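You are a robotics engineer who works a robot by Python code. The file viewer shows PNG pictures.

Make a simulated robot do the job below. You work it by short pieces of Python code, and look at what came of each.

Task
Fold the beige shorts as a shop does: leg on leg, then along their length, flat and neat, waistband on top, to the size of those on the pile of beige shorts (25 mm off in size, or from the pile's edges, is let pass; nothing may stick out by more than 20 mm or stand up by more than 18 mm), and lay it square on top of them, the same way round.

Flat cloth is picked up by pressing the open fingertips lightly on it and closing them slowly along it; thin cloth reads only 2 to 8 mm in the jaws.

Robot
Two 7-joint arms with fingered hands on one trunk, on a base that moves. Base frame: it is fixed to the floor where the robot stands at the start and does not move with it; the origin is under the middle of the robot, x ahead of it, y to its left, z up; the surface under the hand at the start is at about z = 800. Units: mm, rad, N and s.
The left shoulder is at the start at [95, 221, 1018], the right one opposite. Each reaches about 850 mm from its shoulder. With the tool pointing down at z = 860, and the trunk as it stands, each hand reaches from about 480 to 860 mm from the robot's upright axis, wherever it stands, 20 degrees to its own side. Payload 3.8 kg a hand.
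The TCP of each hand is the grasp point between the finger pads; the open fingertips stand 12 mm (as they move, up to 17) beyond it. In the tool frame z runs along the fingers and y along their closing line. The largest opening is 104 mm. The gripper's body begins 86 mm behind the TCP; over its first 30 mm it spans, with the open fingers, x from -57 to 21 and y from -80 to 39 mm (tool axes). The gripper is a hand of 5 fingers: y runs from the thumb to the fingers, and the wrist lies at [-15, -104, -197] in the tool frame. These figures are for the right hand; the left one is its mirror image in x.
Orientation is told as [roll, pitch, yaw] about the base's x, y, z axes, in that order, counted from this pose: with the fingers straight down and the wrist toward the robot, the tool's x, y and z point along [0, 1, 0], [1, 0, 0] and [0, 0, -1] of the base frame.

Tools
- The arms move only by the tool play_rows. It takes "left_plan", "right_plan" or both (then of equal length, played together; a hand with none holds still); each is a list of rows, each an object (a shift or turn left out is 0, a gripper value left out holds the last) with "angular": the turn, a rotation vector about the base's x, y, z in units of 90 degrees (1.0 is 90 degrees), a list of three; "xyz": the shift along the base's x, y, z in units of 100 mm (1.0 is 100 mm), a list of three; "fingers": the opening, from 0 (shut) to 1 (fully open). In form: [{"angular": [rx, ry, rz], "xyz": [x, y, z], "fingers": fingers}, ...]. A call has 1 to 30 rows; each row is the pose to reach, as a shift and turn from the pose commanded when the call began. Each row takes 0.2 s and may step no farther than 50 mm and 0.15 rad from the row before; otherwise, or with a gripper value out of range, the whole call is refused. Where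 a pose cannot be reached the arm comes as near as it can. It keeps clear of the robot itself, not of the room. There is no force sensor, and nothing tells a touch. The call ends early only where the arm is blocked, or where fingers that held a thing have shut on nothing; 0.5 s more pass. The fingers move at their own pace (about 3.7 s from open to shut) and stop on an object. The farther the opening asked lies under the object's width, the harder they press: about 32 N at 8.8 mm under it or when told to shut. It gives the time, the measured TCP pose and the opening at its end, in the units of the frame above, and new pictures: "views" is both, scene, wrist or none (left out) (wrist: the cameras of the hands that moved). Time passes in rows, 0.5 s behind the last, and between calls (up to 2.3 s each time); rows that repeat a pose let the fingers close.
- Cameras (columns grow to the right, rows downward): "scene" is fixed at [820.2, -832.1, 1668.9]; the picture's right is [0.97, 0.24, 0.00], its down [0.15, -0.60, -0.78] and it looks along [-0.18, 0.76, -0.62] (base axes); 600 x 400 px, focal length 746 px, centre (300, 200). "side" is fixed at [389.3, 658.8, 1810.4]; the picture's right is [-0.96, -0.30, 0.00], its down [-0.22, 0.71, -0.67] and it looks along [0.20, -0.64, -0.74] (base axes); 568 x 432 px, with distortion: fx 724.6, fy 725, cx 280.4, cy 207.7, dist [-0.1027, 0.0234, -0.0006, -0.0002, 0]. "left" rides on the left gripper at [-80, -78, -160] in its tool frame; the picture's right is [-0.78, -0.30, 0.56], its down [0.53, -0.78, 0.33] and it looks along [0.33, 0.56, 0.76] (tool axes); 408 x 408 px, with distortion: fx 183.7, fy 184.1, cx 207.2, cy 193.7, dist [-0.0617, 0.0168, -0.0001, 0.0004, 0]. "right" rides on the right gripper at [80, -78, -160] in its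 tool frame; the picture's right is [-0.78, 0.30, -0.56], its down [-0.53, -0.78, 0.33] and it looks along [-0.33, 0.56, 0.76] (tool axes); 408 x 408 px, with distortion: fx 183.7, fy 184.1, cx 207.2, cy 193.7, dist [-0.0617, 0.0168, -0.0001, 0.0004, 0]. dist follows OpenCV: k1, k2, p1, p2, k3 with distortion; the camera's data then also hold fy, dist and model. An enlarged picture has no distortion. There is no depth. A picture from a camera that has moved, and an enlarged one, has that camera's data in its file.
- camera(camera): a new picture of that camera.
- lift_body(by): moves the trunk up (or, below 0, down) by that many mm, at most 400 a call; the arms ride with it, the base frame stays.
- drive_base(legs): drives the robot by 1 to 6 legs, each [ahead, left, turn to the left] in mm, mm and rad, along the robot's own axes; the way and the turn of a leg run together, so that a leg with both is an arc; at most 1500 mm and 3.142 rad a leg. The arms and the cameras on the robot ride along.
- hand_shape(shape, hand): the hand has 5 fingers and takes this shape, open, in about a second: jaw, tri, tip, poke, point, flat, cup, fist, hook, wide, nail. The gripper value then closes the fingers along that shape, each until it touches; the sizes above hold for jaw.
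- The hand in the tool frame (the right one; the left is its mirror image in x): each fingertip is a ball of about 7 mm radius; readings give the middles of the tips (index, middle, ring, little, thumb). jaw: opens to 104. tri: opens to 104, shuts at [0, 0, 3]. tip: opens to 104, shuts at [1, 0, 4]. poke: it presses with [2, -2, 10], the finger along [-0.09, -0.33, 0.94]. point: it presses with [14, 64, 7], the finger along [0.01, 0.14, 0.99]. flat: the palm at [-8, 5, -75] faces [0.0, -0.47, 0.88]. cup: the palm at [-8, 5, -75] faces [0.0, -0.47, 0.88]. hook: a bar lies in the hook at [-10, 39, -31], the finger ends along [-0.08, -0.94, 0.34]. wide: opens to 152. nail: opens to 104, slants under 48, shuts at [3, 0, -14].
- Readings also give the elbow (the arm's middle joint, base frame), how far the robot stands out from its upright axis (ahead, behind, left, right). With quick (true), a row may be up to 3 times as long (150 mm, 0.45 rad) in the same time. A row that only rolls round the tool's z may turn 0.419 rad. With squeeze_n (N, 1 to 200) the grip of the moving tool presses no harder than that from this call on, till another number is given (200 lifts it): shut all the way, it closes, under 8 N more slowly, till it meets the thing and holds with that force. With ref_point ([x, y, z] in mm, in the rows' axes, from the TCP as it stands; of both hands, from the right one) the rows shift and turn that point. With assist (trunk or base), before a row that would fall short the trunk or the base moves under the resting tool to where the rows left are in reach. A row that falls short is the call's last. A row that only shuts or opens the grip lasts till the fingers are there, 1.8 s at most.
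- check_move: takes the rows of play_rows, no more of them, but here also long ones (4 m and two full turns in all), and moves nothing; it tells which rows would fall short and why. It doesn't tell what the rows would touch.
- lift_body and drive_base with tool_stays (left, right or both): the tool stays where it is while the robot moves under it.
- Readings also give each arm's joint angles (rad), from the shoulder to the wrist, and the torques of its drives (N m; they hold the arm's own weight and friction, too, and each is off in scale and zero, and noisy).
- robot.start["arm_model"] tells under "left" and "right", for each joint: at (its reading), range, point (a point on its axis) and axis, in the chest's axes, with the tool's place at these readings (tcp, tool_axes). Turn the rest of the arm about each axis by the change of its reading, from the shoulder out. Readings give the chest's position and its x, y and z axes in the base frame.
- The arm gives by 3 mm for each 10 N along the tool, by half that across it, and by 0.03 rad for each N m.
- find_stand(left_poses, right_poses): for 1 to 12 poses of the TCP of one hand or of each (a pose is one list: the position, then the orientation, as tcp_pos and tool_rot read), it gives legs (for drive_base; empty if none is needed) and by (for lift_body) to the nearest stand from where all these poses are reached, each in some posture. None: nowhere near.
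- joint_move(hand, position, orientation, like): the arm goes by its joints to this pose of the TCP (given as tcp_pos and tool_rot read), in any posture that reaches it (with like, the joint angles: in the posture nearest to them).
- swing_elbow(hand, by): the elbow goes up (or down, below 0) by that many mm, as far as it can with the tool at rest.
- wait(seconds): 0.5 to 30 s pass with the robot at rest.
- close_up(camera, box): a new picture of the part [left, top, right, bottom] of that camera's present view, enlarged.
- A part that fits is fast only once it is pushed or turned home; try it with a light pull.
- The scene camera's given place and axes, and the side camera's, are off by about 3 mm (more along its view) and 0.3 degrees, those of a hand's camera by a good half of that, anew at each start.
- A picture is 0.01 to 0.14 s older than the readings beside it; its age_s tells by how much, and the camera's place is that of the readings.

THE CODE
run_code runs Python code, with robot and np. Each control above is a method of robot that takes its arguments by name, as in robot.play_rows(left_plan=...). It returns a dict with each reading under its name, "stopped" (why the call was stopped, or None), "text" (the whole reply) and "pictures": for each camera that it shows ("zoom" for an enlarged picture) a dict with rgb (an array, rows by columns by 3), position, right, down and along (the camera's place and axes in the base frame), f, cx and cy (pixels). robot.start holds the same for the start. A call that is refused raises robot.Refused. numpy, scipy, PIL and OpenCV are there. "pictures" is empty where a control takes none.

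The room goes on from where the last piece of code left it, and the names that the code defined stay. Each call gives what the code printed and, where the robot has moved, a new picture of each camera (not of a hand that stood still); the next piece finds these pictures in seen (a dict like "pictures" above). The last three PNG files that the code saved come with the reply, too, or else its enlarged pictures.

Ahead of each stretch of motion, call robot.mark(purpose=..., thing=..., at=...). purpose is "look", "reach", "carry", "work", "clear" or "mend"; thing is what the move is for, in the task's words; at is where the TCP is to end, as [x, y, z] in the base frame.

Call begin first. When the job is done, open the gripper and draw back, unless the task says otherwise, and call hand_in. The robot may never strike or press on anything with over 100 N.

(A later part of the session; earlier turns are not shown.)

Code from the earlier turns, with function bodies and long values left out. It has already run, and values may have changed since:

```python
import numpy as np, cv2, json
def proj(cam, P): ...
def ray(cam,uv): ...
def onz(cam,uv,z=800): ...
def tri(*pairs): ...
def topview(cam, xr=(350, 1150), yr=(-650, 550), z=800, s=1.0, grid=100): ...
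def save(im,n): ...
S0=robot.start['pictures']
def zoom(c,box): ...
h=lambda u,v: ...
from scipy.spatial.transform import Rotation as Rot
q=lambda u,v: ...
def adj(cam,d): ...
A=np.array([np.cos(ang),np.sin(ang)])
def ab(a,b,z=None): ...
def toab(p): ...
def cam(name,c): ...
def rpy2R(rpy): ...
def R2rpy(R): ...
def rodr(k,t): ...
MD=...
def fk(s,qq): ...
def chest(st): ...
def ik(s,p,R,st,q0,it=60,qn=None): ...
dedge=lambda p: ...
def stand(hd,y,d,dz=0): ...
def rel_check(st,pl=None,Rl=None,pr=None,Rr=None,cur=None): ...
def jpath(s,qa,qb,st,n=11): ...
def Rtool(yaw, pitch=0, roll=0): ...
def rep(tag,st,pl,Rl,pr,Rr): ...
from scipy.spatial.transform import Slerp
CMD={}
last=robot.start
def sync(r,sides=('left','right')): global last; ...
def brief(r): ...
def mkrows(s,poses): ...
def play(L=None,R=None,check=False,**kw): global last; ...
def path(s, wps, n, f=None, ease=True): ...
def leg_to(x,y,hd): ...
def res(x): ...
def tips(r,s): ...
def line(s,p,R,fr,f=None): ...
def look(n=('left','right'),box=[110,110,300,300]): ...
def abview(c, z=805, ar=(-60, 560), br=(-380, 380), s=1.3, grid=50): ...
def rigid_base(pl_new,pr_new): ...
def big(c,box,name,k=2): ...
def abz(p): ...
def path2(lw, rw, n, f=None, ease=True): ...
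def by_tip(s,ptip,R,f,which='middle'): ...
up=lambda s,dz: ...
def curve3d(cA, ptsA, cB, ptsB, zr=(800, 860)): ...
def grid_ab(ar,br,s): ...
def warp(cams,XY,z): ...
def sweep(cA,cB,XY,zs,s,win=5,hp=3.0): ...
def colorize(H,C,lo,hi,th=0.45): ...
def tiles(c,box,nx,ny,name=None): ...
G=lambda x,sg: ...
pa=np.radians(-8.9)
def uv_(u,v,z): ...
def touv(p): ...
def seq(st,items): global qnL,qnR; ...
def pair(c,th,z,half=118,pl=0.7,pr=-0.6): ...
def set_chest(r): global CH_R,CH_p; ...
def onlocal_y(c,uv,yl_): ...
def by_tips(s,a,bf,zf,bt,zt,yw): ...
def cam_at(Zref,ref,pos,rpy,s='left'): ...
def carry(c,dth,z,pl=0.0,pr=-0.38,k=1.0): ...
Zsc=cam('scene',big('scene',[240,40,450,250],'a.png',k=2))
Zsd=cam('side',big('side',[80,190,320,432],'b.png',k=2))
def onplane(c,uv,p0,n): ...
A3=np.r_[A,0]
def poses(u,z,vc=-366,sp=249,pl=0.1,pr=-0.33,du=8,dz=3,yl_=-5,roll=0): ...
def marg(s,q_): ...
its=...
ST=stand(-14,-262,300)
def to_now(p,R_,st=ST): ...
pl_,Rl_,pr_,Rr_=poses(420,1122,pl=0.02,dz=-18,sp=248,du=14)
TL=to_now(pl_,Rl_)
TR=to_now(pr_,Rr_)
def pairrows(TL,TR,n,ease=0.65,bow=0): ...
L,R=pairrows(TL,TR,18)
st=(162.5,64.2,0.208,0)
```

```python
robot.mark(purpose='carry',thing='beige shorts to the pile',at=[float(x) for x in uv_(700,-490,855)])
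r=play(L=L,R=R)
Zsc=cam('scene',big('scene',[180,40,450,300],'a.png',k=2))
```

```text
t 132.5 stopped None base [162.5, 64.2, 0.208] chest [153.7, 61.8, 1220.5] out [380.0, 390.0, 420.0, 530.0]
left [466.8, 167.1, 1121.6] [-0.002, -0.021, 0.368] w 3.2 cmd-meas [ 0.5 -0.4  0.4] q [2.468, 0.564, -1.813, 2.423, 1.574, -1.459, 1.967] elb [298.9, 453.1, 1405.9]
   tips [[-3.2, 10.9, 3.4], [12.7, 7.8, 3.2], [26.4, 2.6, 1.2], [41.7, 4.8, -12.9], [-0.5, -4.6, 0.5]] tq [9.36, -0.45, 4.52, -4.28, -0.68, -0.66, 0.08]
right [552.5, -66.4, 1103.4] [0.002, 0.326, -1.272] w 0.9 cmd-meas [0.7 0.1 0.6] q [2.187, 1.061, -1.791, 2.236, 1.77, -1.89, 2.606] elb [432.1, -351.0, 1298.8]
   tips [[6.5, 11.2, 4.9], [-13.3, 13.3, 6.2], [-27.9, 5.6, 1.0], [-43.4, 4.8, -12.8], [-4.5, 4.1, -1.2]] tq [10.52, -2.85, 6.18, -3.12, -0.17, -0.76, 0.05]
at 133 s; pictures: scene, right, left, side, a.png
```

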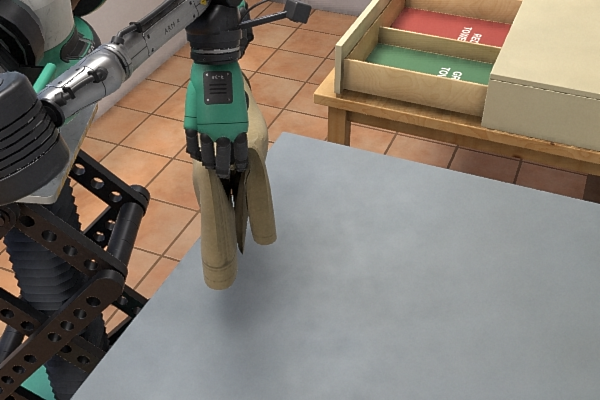

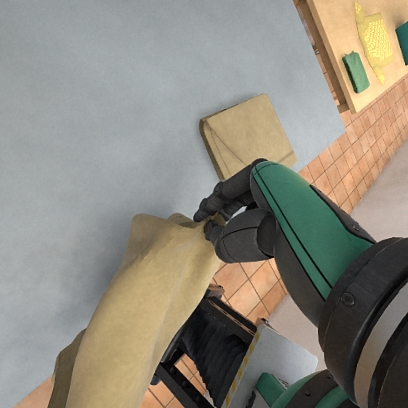

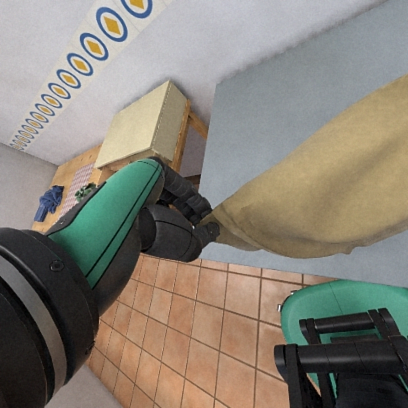

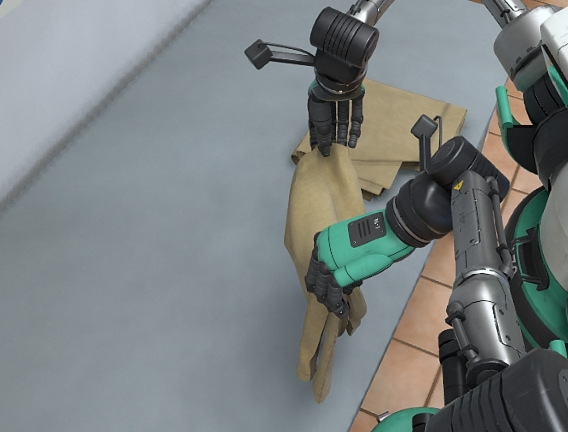

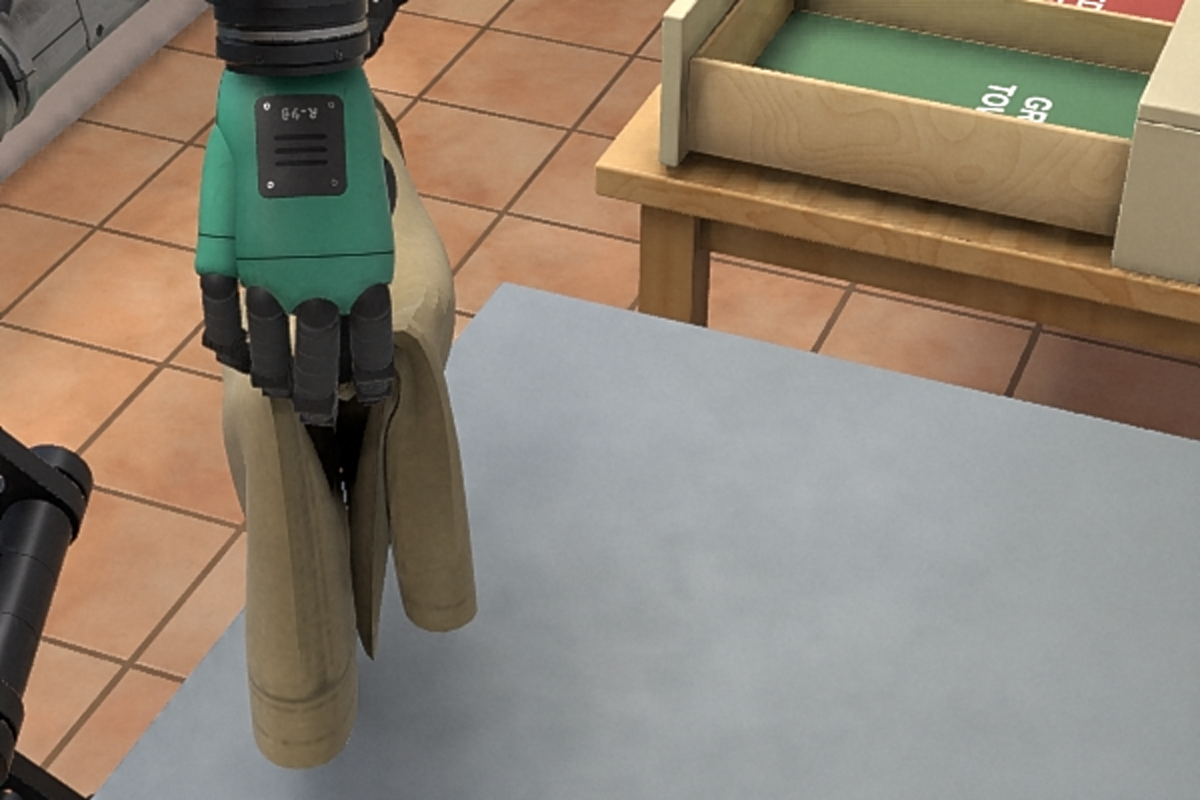

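```python
ZL=zoom('left',[160,160,290,290]); ZR=zoom('right',[140,170,270,300])
save(cv2.resize(np.hstack([ZL['rgb'],ZR['rgb']]),None,fx=2,fy=2,interpolation=cv2.INTER_CUBIC),'a.png')
Zsd=cam('side',big('side',[230,120,430,410],'b.png',k=2))
ZP=big('right',[180,80,310,210],'c.png',k=2)
```

```text
at 134 s; pictures: a.png, b.png, c.png
```

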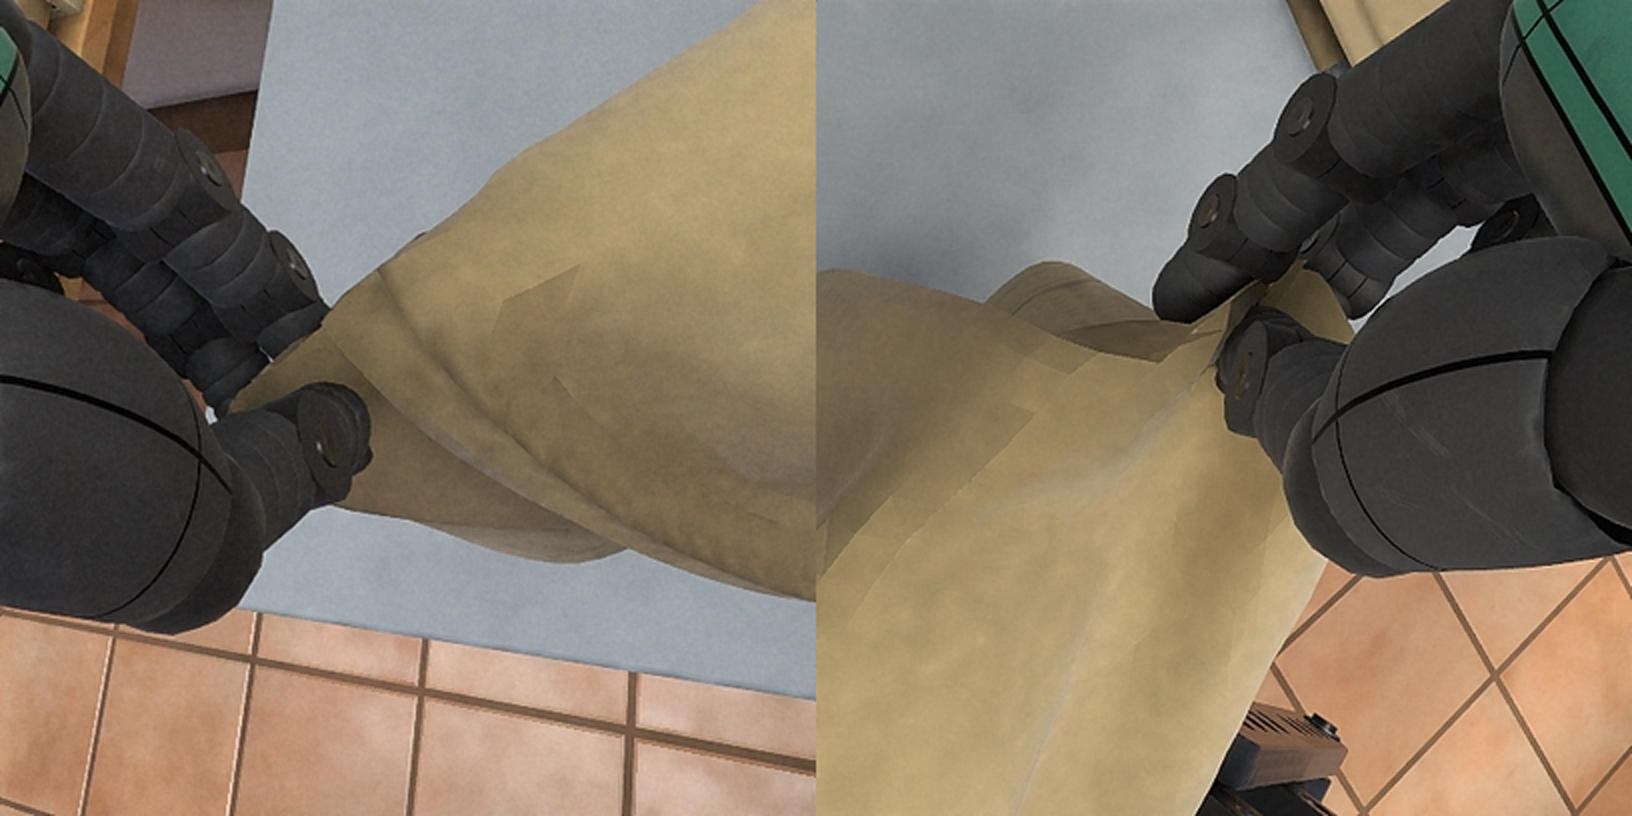

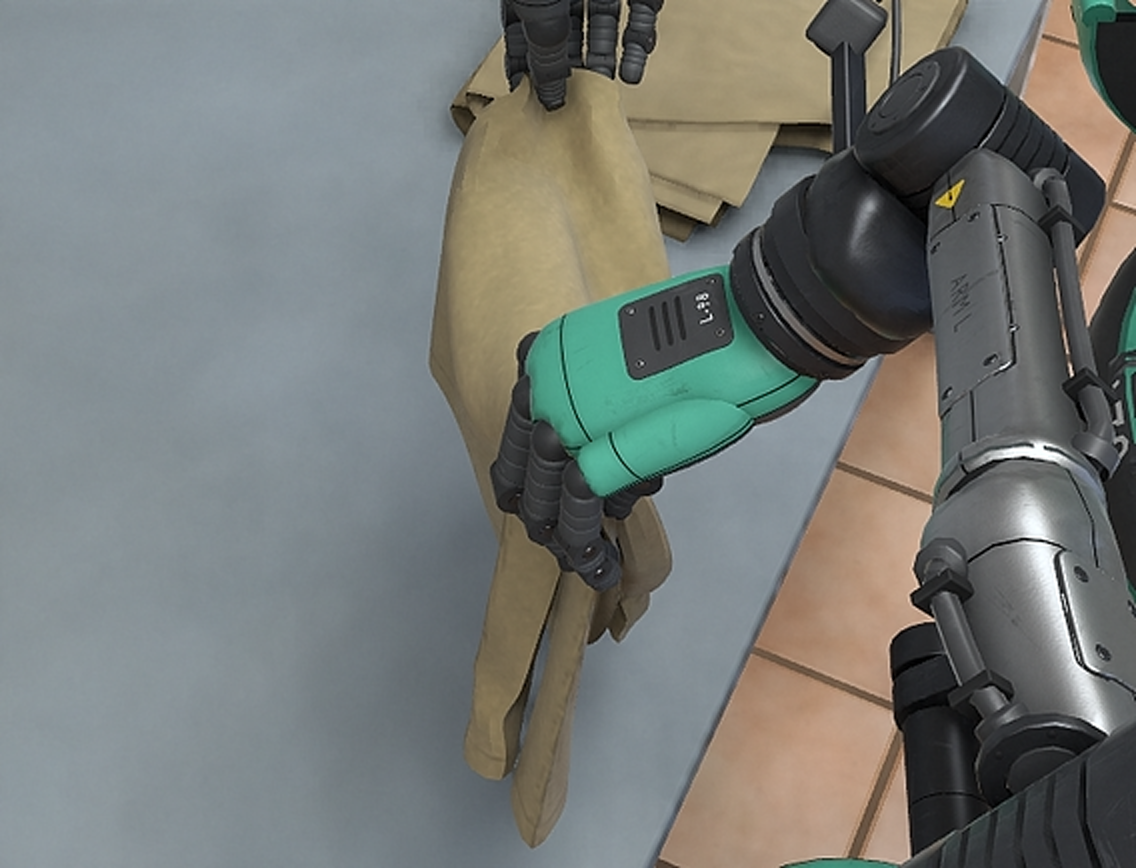

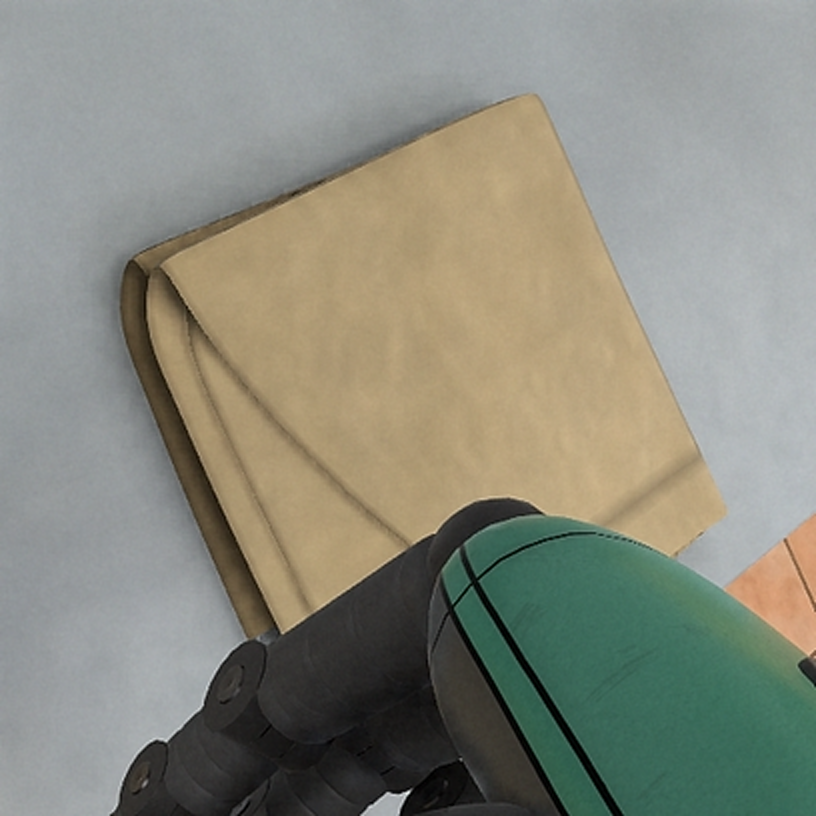

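```python
for nm,uv in [('far right',(537,96)),('waist right',(727,518)),('far left',(165,262))]:
    print(nm,[np.round(touv(onz(ZP,h(*uv),z))) for z in (826,830)])
robot.mark(purpose='carry',thing='beige shorts to the pile',at=[float(x) for x in uv_(427,-490,1104)])
r=robot.drive_base(legs=[leg_to(*ST[:3])]); last=r; sync(r); brief(r)
print(touv(CMD['left'][0]),touv(CMD['right'][0]))
```

```text
far right [array([ 704., -514.,  826.]), array([ 703., -509.,  830.])]
waist right [array([ 436., -510.,  826.]), array([ 438., -505.,  830.])]
far left [array([ 709., -240.,  826.]), array([ 708., -238.,  830.])]
t 137.1 stopped None base [50.0, -259.6, -0.247] chest [42.2, -259.2, 1220.7] out [380.0, 380.0, 420.0, 530.0]
left [369.7, -301.5, 1121.7] [0.0, -0.021, -0.084] w 2.5 cmd-meas [0. 0. 0.] q [2.47, 0.565, -1.812, 2.423, 1.576, -1.461, 1.967] elb [344.1, 30.2, 1405.9]
   tips [[-1.2, 11.3, 3.9], [12.7, 7.8, 3.2], [27.2, 2.0, 2.2], [41.7, 4.8, -12.9], [-0.5, -3.8, 1.4]] tq [8.99, -0.97, 4.38, -4.6, -0.72, -0.61, 0.06]
right [344.8, -549.2, 1103.6] [0.002, 0.328, -1.726] w 0.9 cmd-meas [0. 0. 0.] q [2.185, 1.058, -1.791, 2.232, 1.772, -1.89, 2.604] elb [112.0, -751.3, 1298.9]
   tips [[6.5, 11.2, 4.9], [-13.3, 13.3, 6.2], [-27.9, 5.6, 1.0], [-43.4, 4.8, -12.8], [-4.5, 4.1, -1.2]] tq [10.97, -2.02, 6.15, -2.7, -0.26, -0.63, 0.03]
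[ 411.9 -240.7 1121.7] [ 425.6 -489.2 1103.6]
at 137 s; pictures: scene, right, left, side
```

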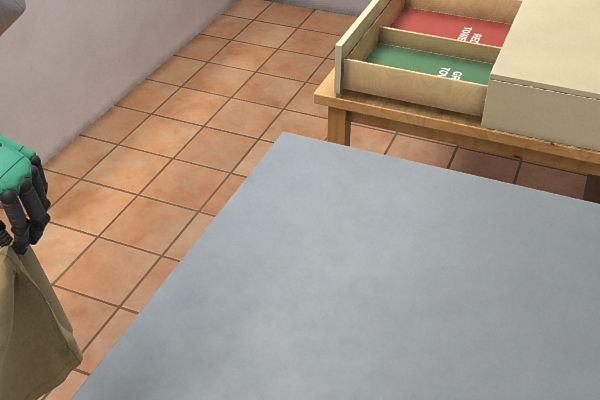

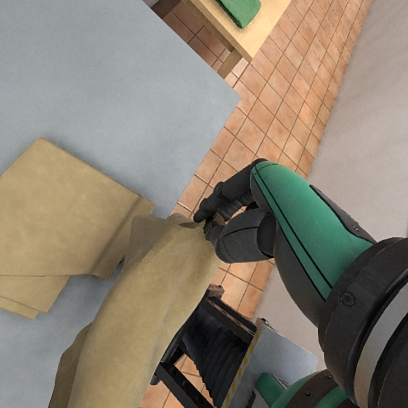

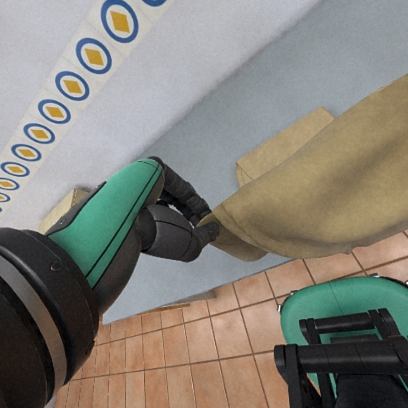

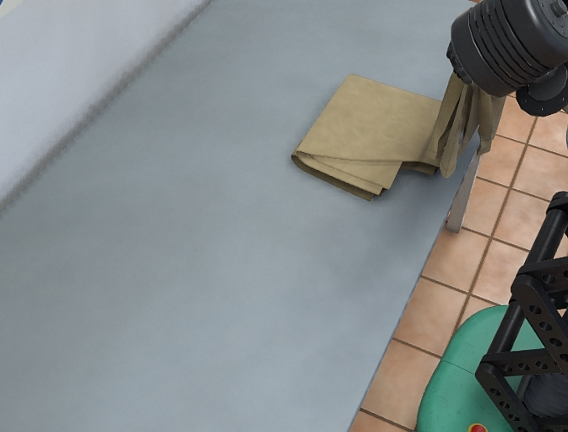

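```python
ZL=zoom('left',[160,160,290,290]); ZR=zoom('right',[0,130,230,360])
save(cv2.resize(np.hstack([ZL['rgb'],ZR['rgb']]),None,fx=2,fy=2,interpolation=cv2.INTER_CUBIC),'a.png')
Zsd=cam('side',big('side',[400,60,540,200],'b.png',k=2))
Zsc=cam('scene',big('scene',[0,220,150,400],'c.png',k=2))
```

```text
at 141 s; pictures: a.png, b.png, c.png
```

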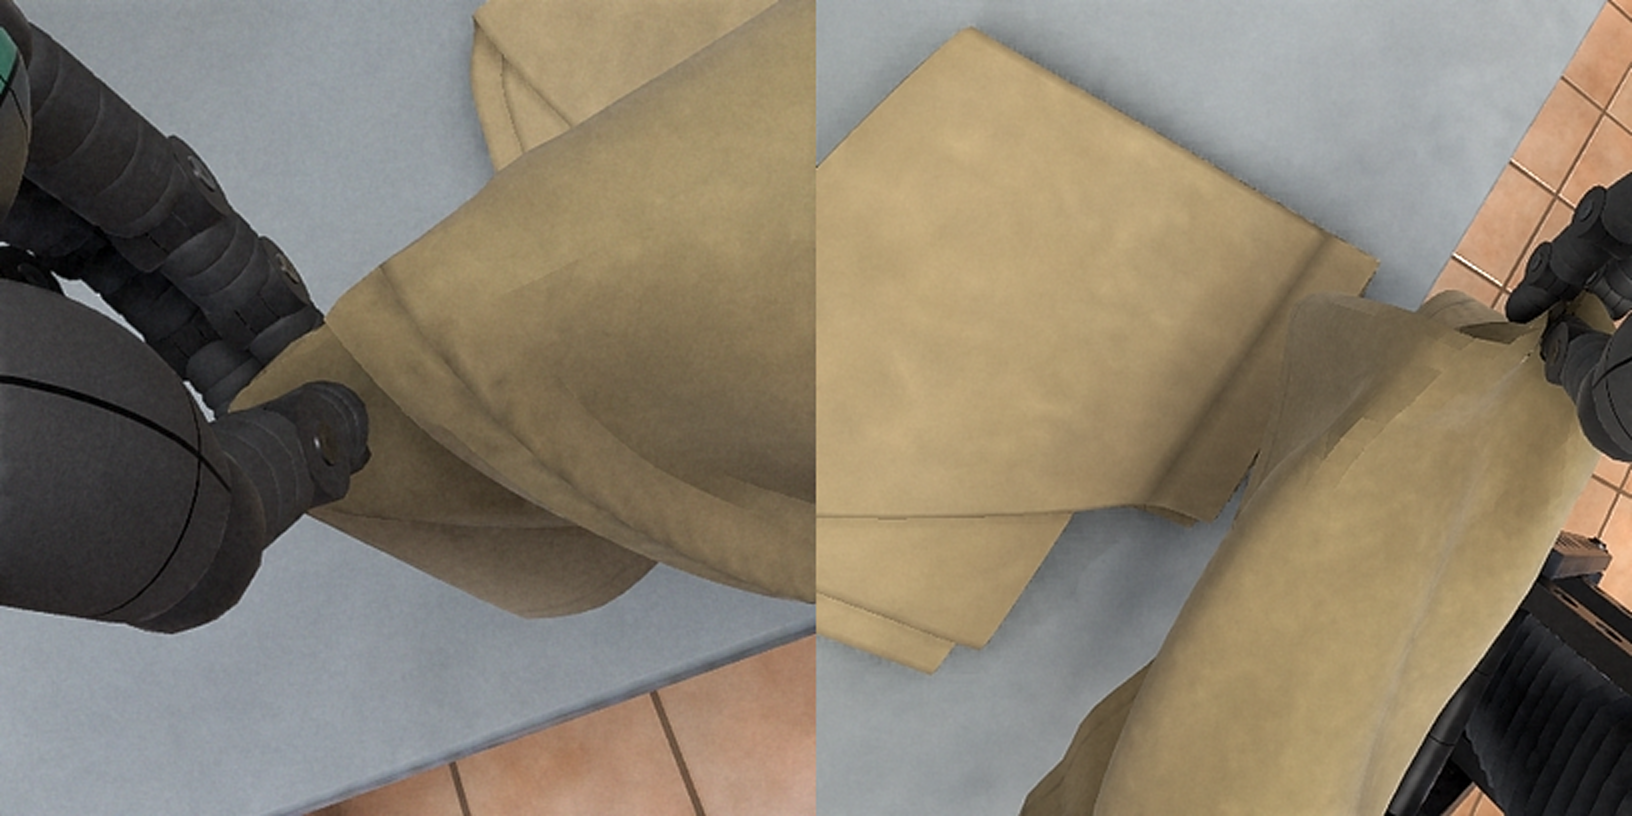

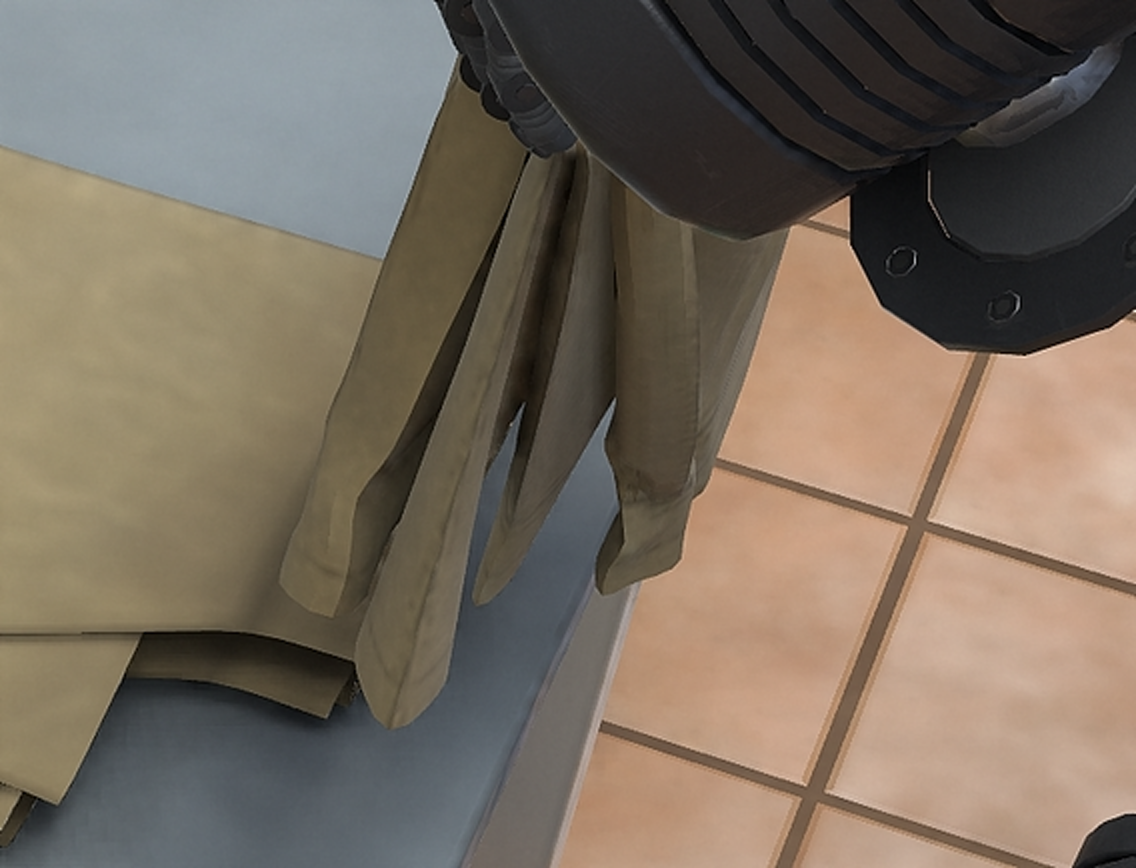

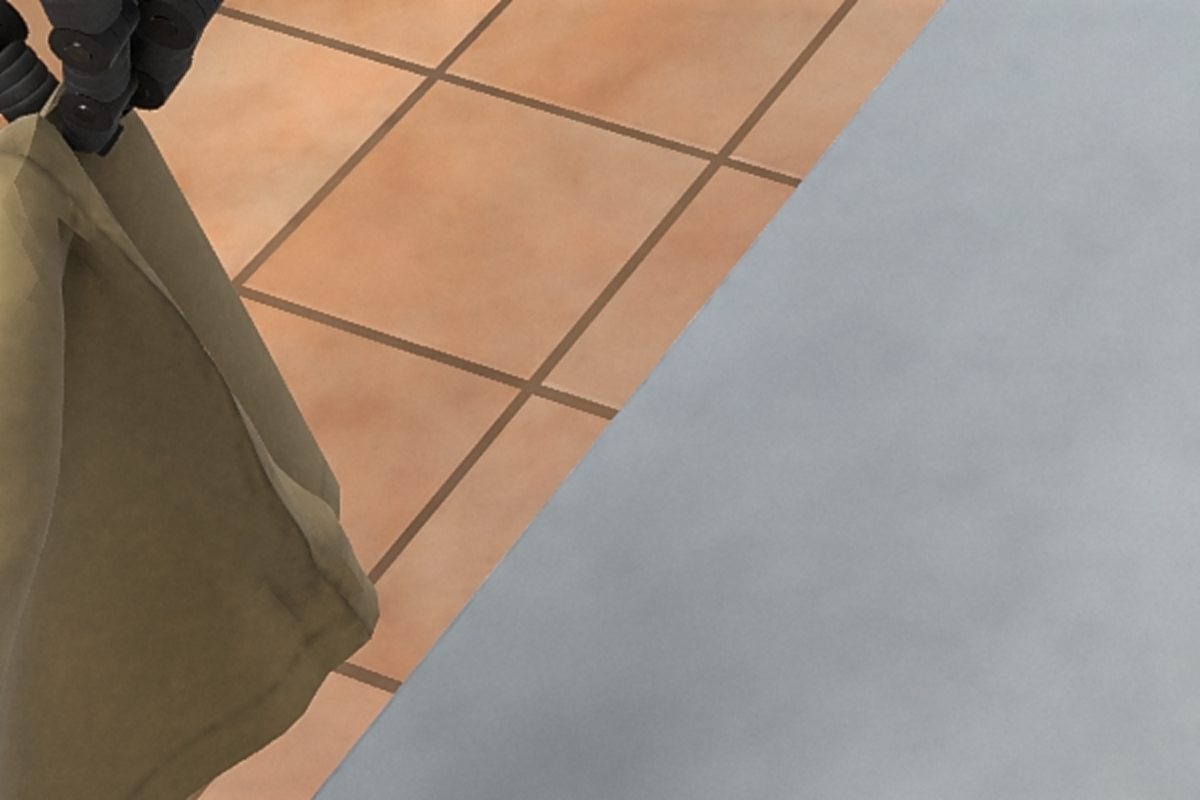

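```python
def T(*a):
    t=tri(*a); return np.round(touv(t[0])),np.round(t[1],1)
print('hem lower outer',T((Zsd,h(395,728)),(ZL,h(532,617))))
print('hem top outer',T((Zsd,h(335,615)),(Zsc,h(376,630))))
V3=np.r_[-np.sin(pa),np.cos(pa),0]; U3=np.r_[np.cos(pa),np.sin(pa),0]
for nm,uv in [('waist lower outer',(480,603)),('waist top outer',(602,594))]:
    print(nm,[np.round(touv(onplane(Zsd,h(*uv),uv_(400,v,800),V3))) for v in (-300,-320,-340,-360)])
for nm,uv in [('waist centre',(1445-816,290)),('hem top inner',(1310-816,293))]:
    print(nm,[np.round(touv(onz(ZR,h(*uv),z))) for z in (860,880,920,940)])
```

```text
hem lower outer (array([ 411., -191.,  928.]), array([1.1, 1.1]))
hem top outer (array([ 447., -229.,  924.]), array([5.9, 5.9]))
waist lower outer [array([ 412., -300.,  883.]), array([ 415., -320.,  865.]), array([ 417., -340.,  847.]), array([ 420., -360.,  828.])]
waist top outer [array([ 378., -300.,  902.]), array([ 380., -320.,  884.]), array([ 382., -340.,  866.]), array([ 384., -360.,  848.])]
waist centre [array([ 399., -515.,  860.]), array([ 404., -513.,  880.]), array([ 414., -508.,  920.]), array([ 419., -506.,  940.])]
hem top inner [array([ 473., -470.,  860.]), array([ 475., -470.,  880.]), array([ 478., -469.,  920.]), array([ 480., -469.,  940.])]
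at 141 s; pictures: none, as the robot has not moved
```

```python
set_chest(last)
def PP_(u,z,du,dz,pl,pr=-0.33,vR=-489,sp=247.5,yl_=-6,roll=0):
    hs=np.sqrt(sp**2-dz**2-0*du**2)
    return (uv_(u-du,vR+hs,z-dz),Rtool(np.radians(yl_),pl)),(uv_(u,vR,z),Rtool(np.radians(-98.8),pr,roll))
WA=[PP_(396,1085,12,-18,-0.15),PP_(385,1045,10,-18,-0.25),PP_(388,1005,9,-18,-0.27),PP_(410,990,8,-18,-0.27),PP_(470,987,6,-18,-0.27),PP_(520,980,4,-17,-0.3)]
L,R=path2([w[0] for w in WA],[w[1] for w in WA],24)
t=play(L=L,R=R,check=True)
st=(*last['robot x, y, heading'],0)
qnL=np.array(last['left_joint angles']); qnR=np.array(last['right_joint angles'])
seq(st,[(i,L[i][0],L[i][1],R[i][0],R[i][1]) for i in (3,6,9,12,16,23)])
for a_,b_ in zip(L,R): print(np.round(touv(a_[0])),np.round(touv(b_[0])),round(np.linalg.norm(a_[0]-b_[0]),1))
```

```text
every row is in reach
left fingertips at the last pose, as now bent (base frame): [[482.0, -320.0, 990.0], [481.0, -307.0, 992.0], [477.0, -292.0, 996.0], [485.0, -277.0, 1007.0], [468.0, -319.0, 997.0]]
right fingertips at the last pose, as now bent (base frame): [[444.0, -572.0, 971.0], [424.0, -571.0, 970.0], [411.0, -562.0, 977.0], [395.0, -564.0, 989.0], [433.0, -566.0, 980.0]]
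3 | L 0 [ 2.26  0.6  -1.66  2.42  1.58 -1.58  1.94] [ 373.   31. 1366.] | R 0 [ 2.25  1.09 -1.86  2.3   1.79 -1.86  2.63] [  99. -755. 1302.]
6 | L 0 [ 2.22  0.61 -1.66  2.42  1.61 -1.55  1.93] [ 379.   32. 1356.] | R 0 [ 2.21  1.13 -1.84  2.36  1.76 -1.86  2.66] [  93. -760. 1292.]
9 | L 0 [ 2.12  0.61 -1.7   2.43  1.57 -1.52  1.94] [ 391.   30. 1333.] | R 0 [ 2.08  1.17 -1.82  2.43  1.66 -1.83  2.7 ] [  92. -765. 1271.]
12 | L 0 [ 1.98  0.61 -1.76  2.42  1.4  -1.51  1.96] [ 406.   25. 1297.] | R 0 [ 1.86  1.17 -1.78  2.43  1.49 -1.79  2.72] [  99. -767. 1242.]
16 | L 0 [ 1.84  0.65 -1.73  2.24  1.3  -1.5   1.75] [ 410.   34. 1263.] | R 0 [ 1.82  1.03 -1.79  2.18  1.45 -1.74  2.62] [ 139. -754. 1242.]
23 | L 0 [ 1.75  0.63 -1.68  2.    1.28 -1.47  1.53] [ 415.   28. 1241.] | R 0 [ 1.79  0.88 -1.79  1.92  1.43 -1.7   2.51] [ 177. -735. 1241.]
[ 409. -241. 1121.] [ 422. -489. 1103.] 249.4
[ 405. -241. 1120.] [ 418. -489. 1102.] 249.1
[ 400. -241. 1118.] [ 414. -489. 1100.] 248.8
[ 396. -242. 1115.] [ 409. -489. 1097.] 248.5
[ 391. -242. 1112.] [ 404. -489. 1094.] 248.1
[ 386. -242. 1107.] [ 399. -489. 1089.] 247.9
[ 383. -242. 1101.] [ 395. -489. 1083.] 247.8
[ 380. -242. 1092.] [ 390. -489. 1074.] 247.7
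[ 377. -242. 1080.] [ 387. -489. 1062.] 247.7
[ 375. -242. 1067.] [ 385. -489. 1049.] 247.7
[ 375. -242. 1051.] [ 385. -489. 1033.] 247.7
[ 377. -242. 1033.] [ 386. -489. 1015.] 247.7
[ 381. -242. 1019.] [ 390. -489. 1001.] 247.7
[ 398. -242. 1009.] [ 407. -489.  991.] 247.6
[ 415. -242. 1007.] [ 423. -489.  989.] 247.6
[ 433. -242. 1006.] [ 440. -489.  988.] 247.6
[ 449. -242. 1006.] [ 456. -489.  988.] 247.6
[ 464. -242. 1005.] [ 470. -489.  987.] 247.6
[ 477. -242. 1004.] [ 482. -489.  986.] 247.6
[ 488. -242. 1002.] [ 493. -489.  984.] 247.6
[ 497. -242. 1001.] [ 502. -489.  983.] 247.5
[ 505. -242.  999.] [ 510. -489.  982.] 247.5
[ 511. -242.  998.] [ 516. -489.  981.] 247.5
[ 516. -242.  997.] [ 520. -489.  980.] 247.5
at 141 s; pictures: scene, side
```

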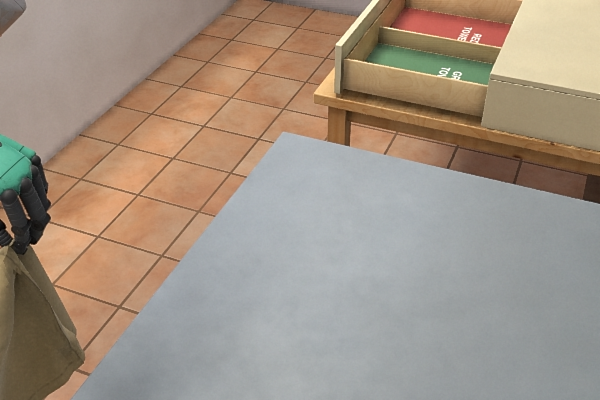

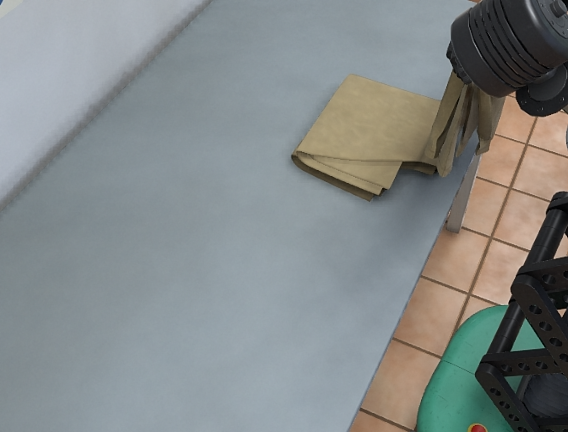

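```python
WA=[PP_(394,1085,11,-18,-0.15),PP_(382,1045,9,-18,-0.27),PP_(385,1005,8,-18,-0.29),PP_(408,991,7,-18,-0.29),PP_(470,988,6,-18,-0.29),PP_(520,982,4,-17,-0.3)]
L,R=path2([w[0] for w in WA],[w[1] for w in WA],26)
robot.mark(purpose='carry',thing='beige shorts onto the pile',at=[float(x) for x in uv_(701,-489,857)])
r=play(L=L,R=R)
Zsd=cam('side',big('side',[330,40,530,230],'b.png',k=2))
```

```text
t 146.5 stopped None base [50.0, -259.5, -0.247] chest [42.6, -258.3, 1220.8] out [490.0, 380.0, 410.0, 500.0]
left [472.5, -318.2, 998.4] [-0.002, 0.3, -0.104] w 2.5 cmd-meas [-0.2 -0.8  0.6] q [2.107, 0.541, -2.047, 2.002, 1.485, -1.199, 1.588] elb [401.0, 12.0, 1324.1]
   tips [[-1.2, 11.3, 3.9], [12.7, 7.8, 3.2], [27.2, 2.0, 2.2], [41.7, 4.8, -12.9], [-0.5, -3.8, 1.4]] tq [14.21, -0.5, 6.28, -2.44, -0.62, -0.13, 0.14]
right [438.0, -562.3, 981.8] [-0.005, 0.33, -1.726] w 0.9 cmd-meas [ 0.1 -1.3  0.2] q [1.929, 0.857, -1.946, 1.922, 1.51, -1.618, 2.512] elb [178.9, -729.1, 1267.0]
   tips [[6.5, 11.2, 4.9], [-13.3, 13.3, 6.2], [-27.9, 5.6, 1.0], [-43.4, 4.8, -12.8], [-4.5, 4.1, -1.2]] tq [15.08, -0.32, 7.28, -1.42, -0.42, -0.53, 0.12]
at 147 s; pictures: scene, right, left, side, b.png
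```

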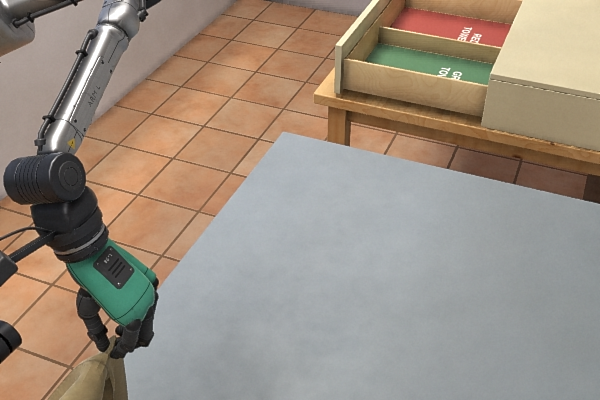

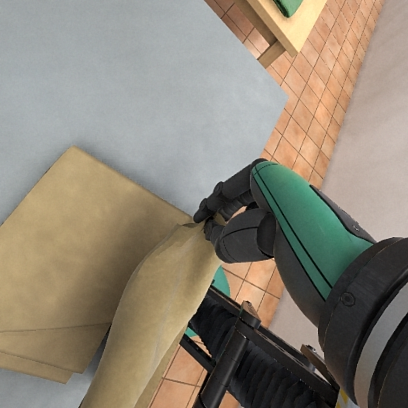

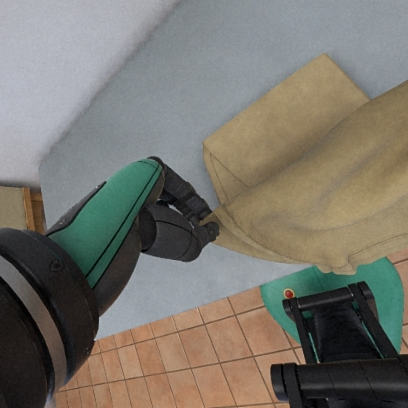

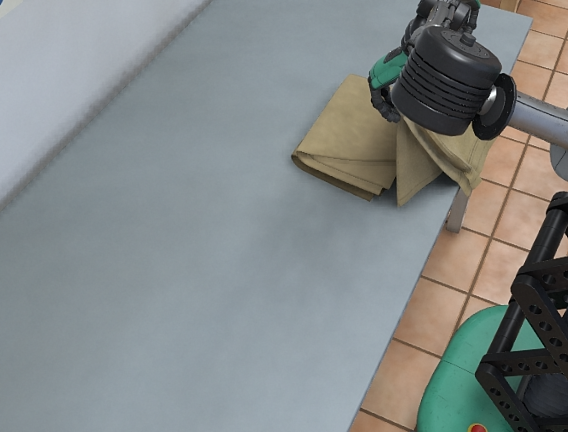

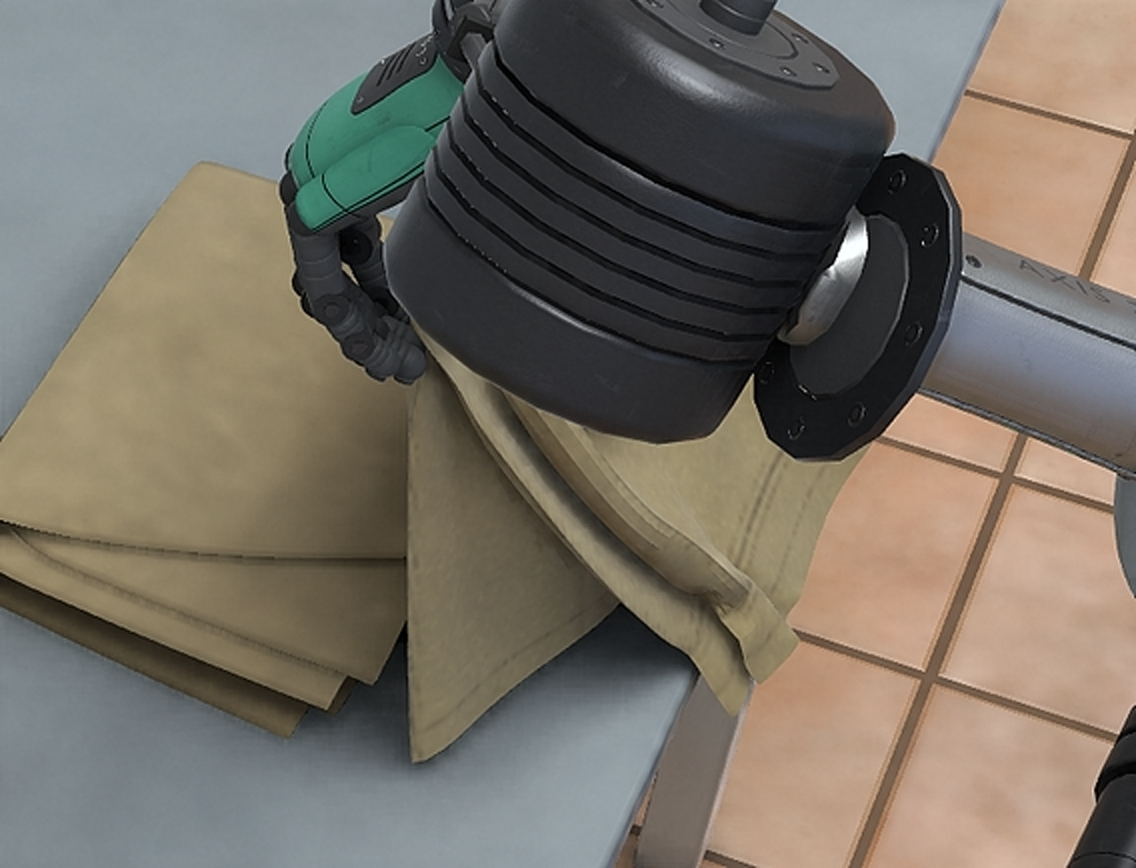

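```python
WB=[PP_(560,972,4,-16,-0.32),PP_(600,946,4,-13,-0.37),PP_(640,908,4,-8,-0.43),PP_(668,882,4,-4,-0.47)]
L,R=path2([w[0] for w in WB],[w[1] for w in WB],16)
r=play(L=L,R=R)
Zsd=cam('side',big('side',[280,50,500,230],'b.png',k=2))
```

```text
t 152.9 stopped None base [50.0, -259.5, -0.247] chest [42.6, -258.2, 1220.8] out [640.0, 380.0, 350.0, 390.0]
left [618.7, -340.1, 885.7] [-0.003, 0.468, -0.107] w 2.5 cmd-meas [-0.1 -1.3  0.3] q [1.682, 0.26, -2.009, 1.082, 1.662, -1.107, 0.972] elb [428.1, -76.0, 1217.0]
   tips [[-1.2, 11.3, 3.9], [12.7, 7.8, 3.2], [27.2, 2.0, 2.2], [41.7, 4.8, -12.9], [-0.5, -3.8, 1.4]] tq [18.5, -0.49, 5.21, -2.09, -0.33, 0.28, 0.1]
right [584.3, -585.2, 881.7] [0.0, 0.33, -1.721] w 0.9 cmd-meas [ 0.  -1.3  0.3] q [1.634, 0.415, -1.939, 1.079, 1.471, -1.412, 2.178] elb [275.1, -640.1, 1204.1]
   tips [[6.5, 11.2, 4.9], [-13.3, 13.3, 6.2], [-28.3, 4.1, 0.9], [-43.4, 4.8, -12.8], [-4.5, 4.1, -1.2]] tq [20.09, 0.45, 5.76, -1.74, -0.47, -0.04, 0.16]
at 153 s; pictures: scene, right, left, side, b.png
```

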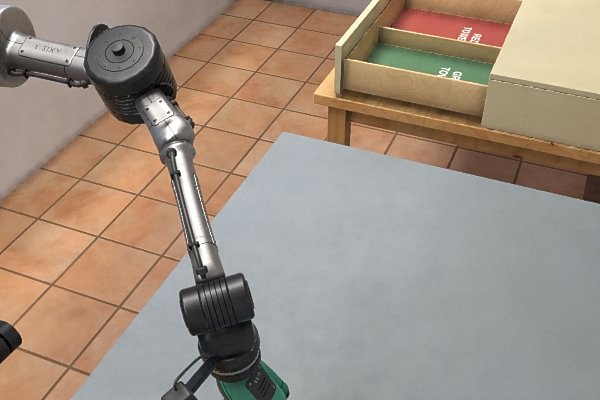

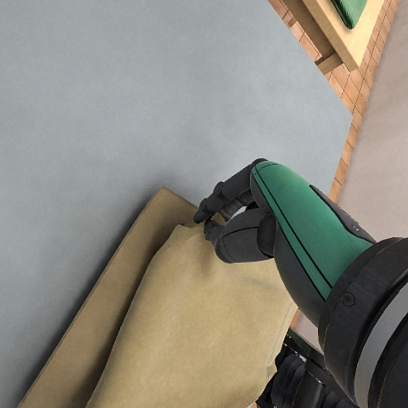

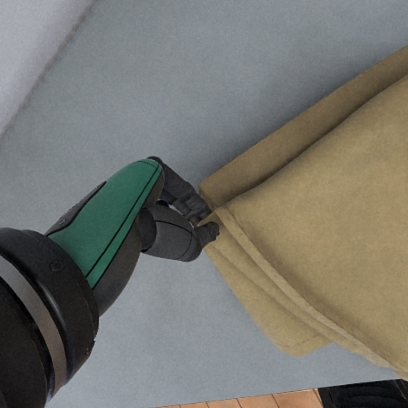

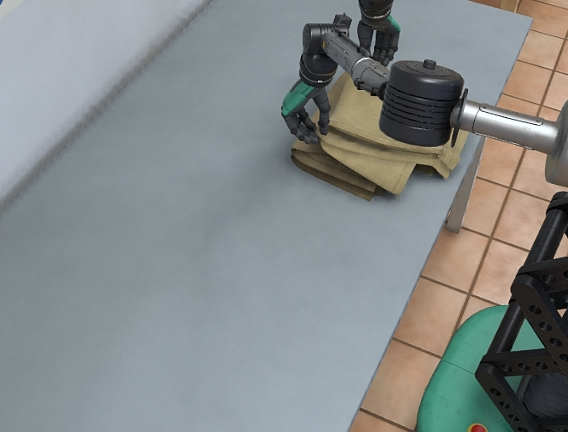

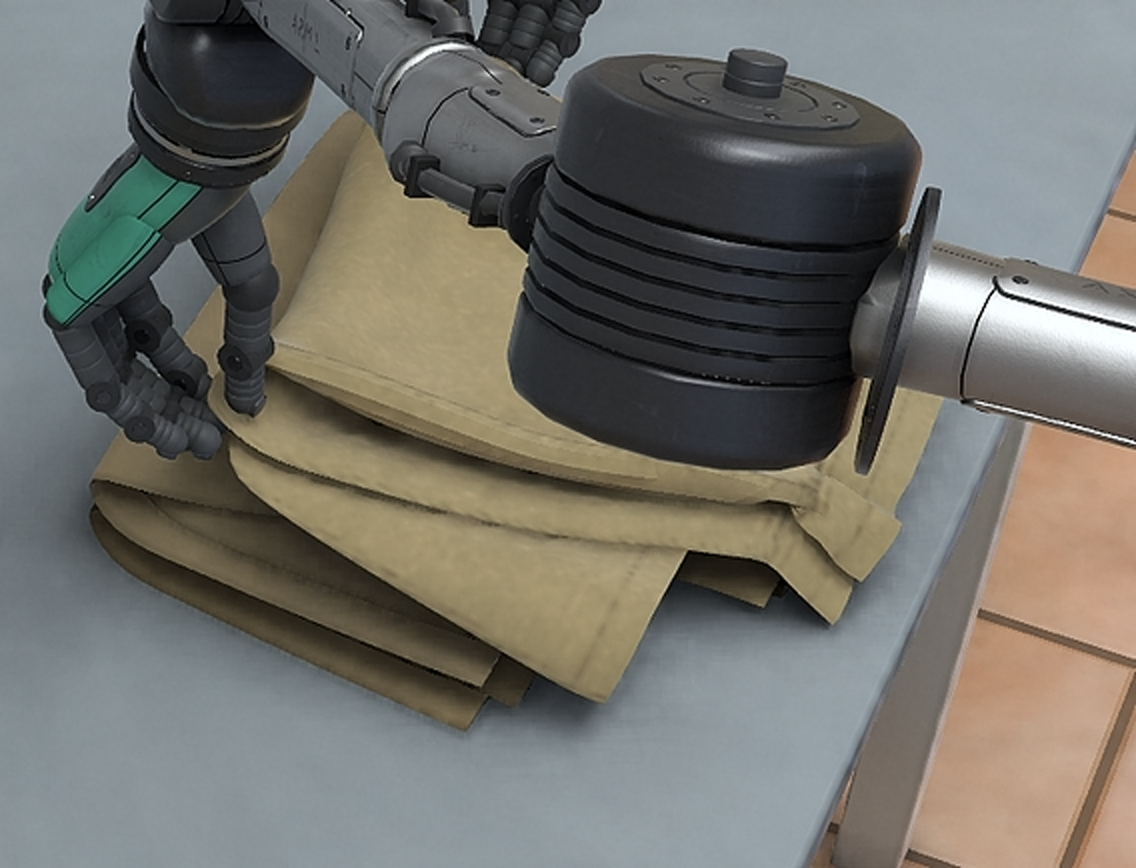

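```python
PILE=np.array([(443,-510),(709,-510),(709,-234),(680,-218),(520,-203),(520,-296),(490,-315),(443,-320)],float)
def uvview(c,z=840,ur=(380,780),vr=(-560,-150),s=1.9,grid=50,outline=True):
    us=np.arange(ur[1],ur[0],-1/s); vs=np.arange(vr[1],vr[0],-1/s)
    Uu,Vv=np.meshgrid(us,vs,indexing='ij'); P=Uu[...,None]*U3+Vv[...,None]*V3+np.array([0,0,z])
    uv=proj(c,P).astype(np.float32)
    im=cv2.remap(np.ascontiguousarray(c['rgb']),uv[...,0],uv[...,1],cv2.INTER_CUBIC); ov=im.copy()
    for u in range(int(np.ceil(ur[0]/grid))*grid,ur[1],grid):
        r_=int((ur[1]-u)*s); cv2.line(ov,(0,r_),(im.shape[1],r_),(255,0,0),1)
        for I in(im,ov):cv2.putText(I,str(u),(2,r_-2),0,0.45,(200,0,0),1)
    for v in range(int(np.ceil(vr[0]/grid))*grid,vr[1],grid):
        c_=int((vr[1]-v)*s); cv2.line(ov,(c_,0),(c_,im.shape[0]),(0,0,255),1)
        for I in(im,ov):cv2.putText(I,str(v),(c_+2,12),0,0.45,(0,0,200),1)
    im=cv2.addWeighted(im,0.8,ov,0.2,0)
    if outline: cv2.polylines(im,[np.int32(np.c_[(vr[1]-PILE[:,1])*s,(ur[1]-PILE[:,0])*s])],True,(0,255,0),1)
    return im
cL=zoom('left',[150,40,408,408]); cR=zoom('right',[0,170,330,408])
cL0=robot.camera(camera='left')['pictures']['left']; cR0=robot.camera(camera='right')['pictures']['right']
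save(np.hstack([uvview(cL0,835),uvview(cR0,835)]),'a.png')
save(np.hstack([uvview(Zsd,835),uvview(cam('side',S0['side']),828)]),'b.png')
ZL=zoom('left',[248,248,408,408]); ZR=zoom('right',[180,248,340,408])
save(cv2.resize(np.hstack([ZL['rgb'],ZR['rgb']]),None,fx=2,fy=2,interpolation=cv2.INTER_CUBIC),'c.png')
```

```text
at 153 s; pictures: a.png, b.png, c.png
```

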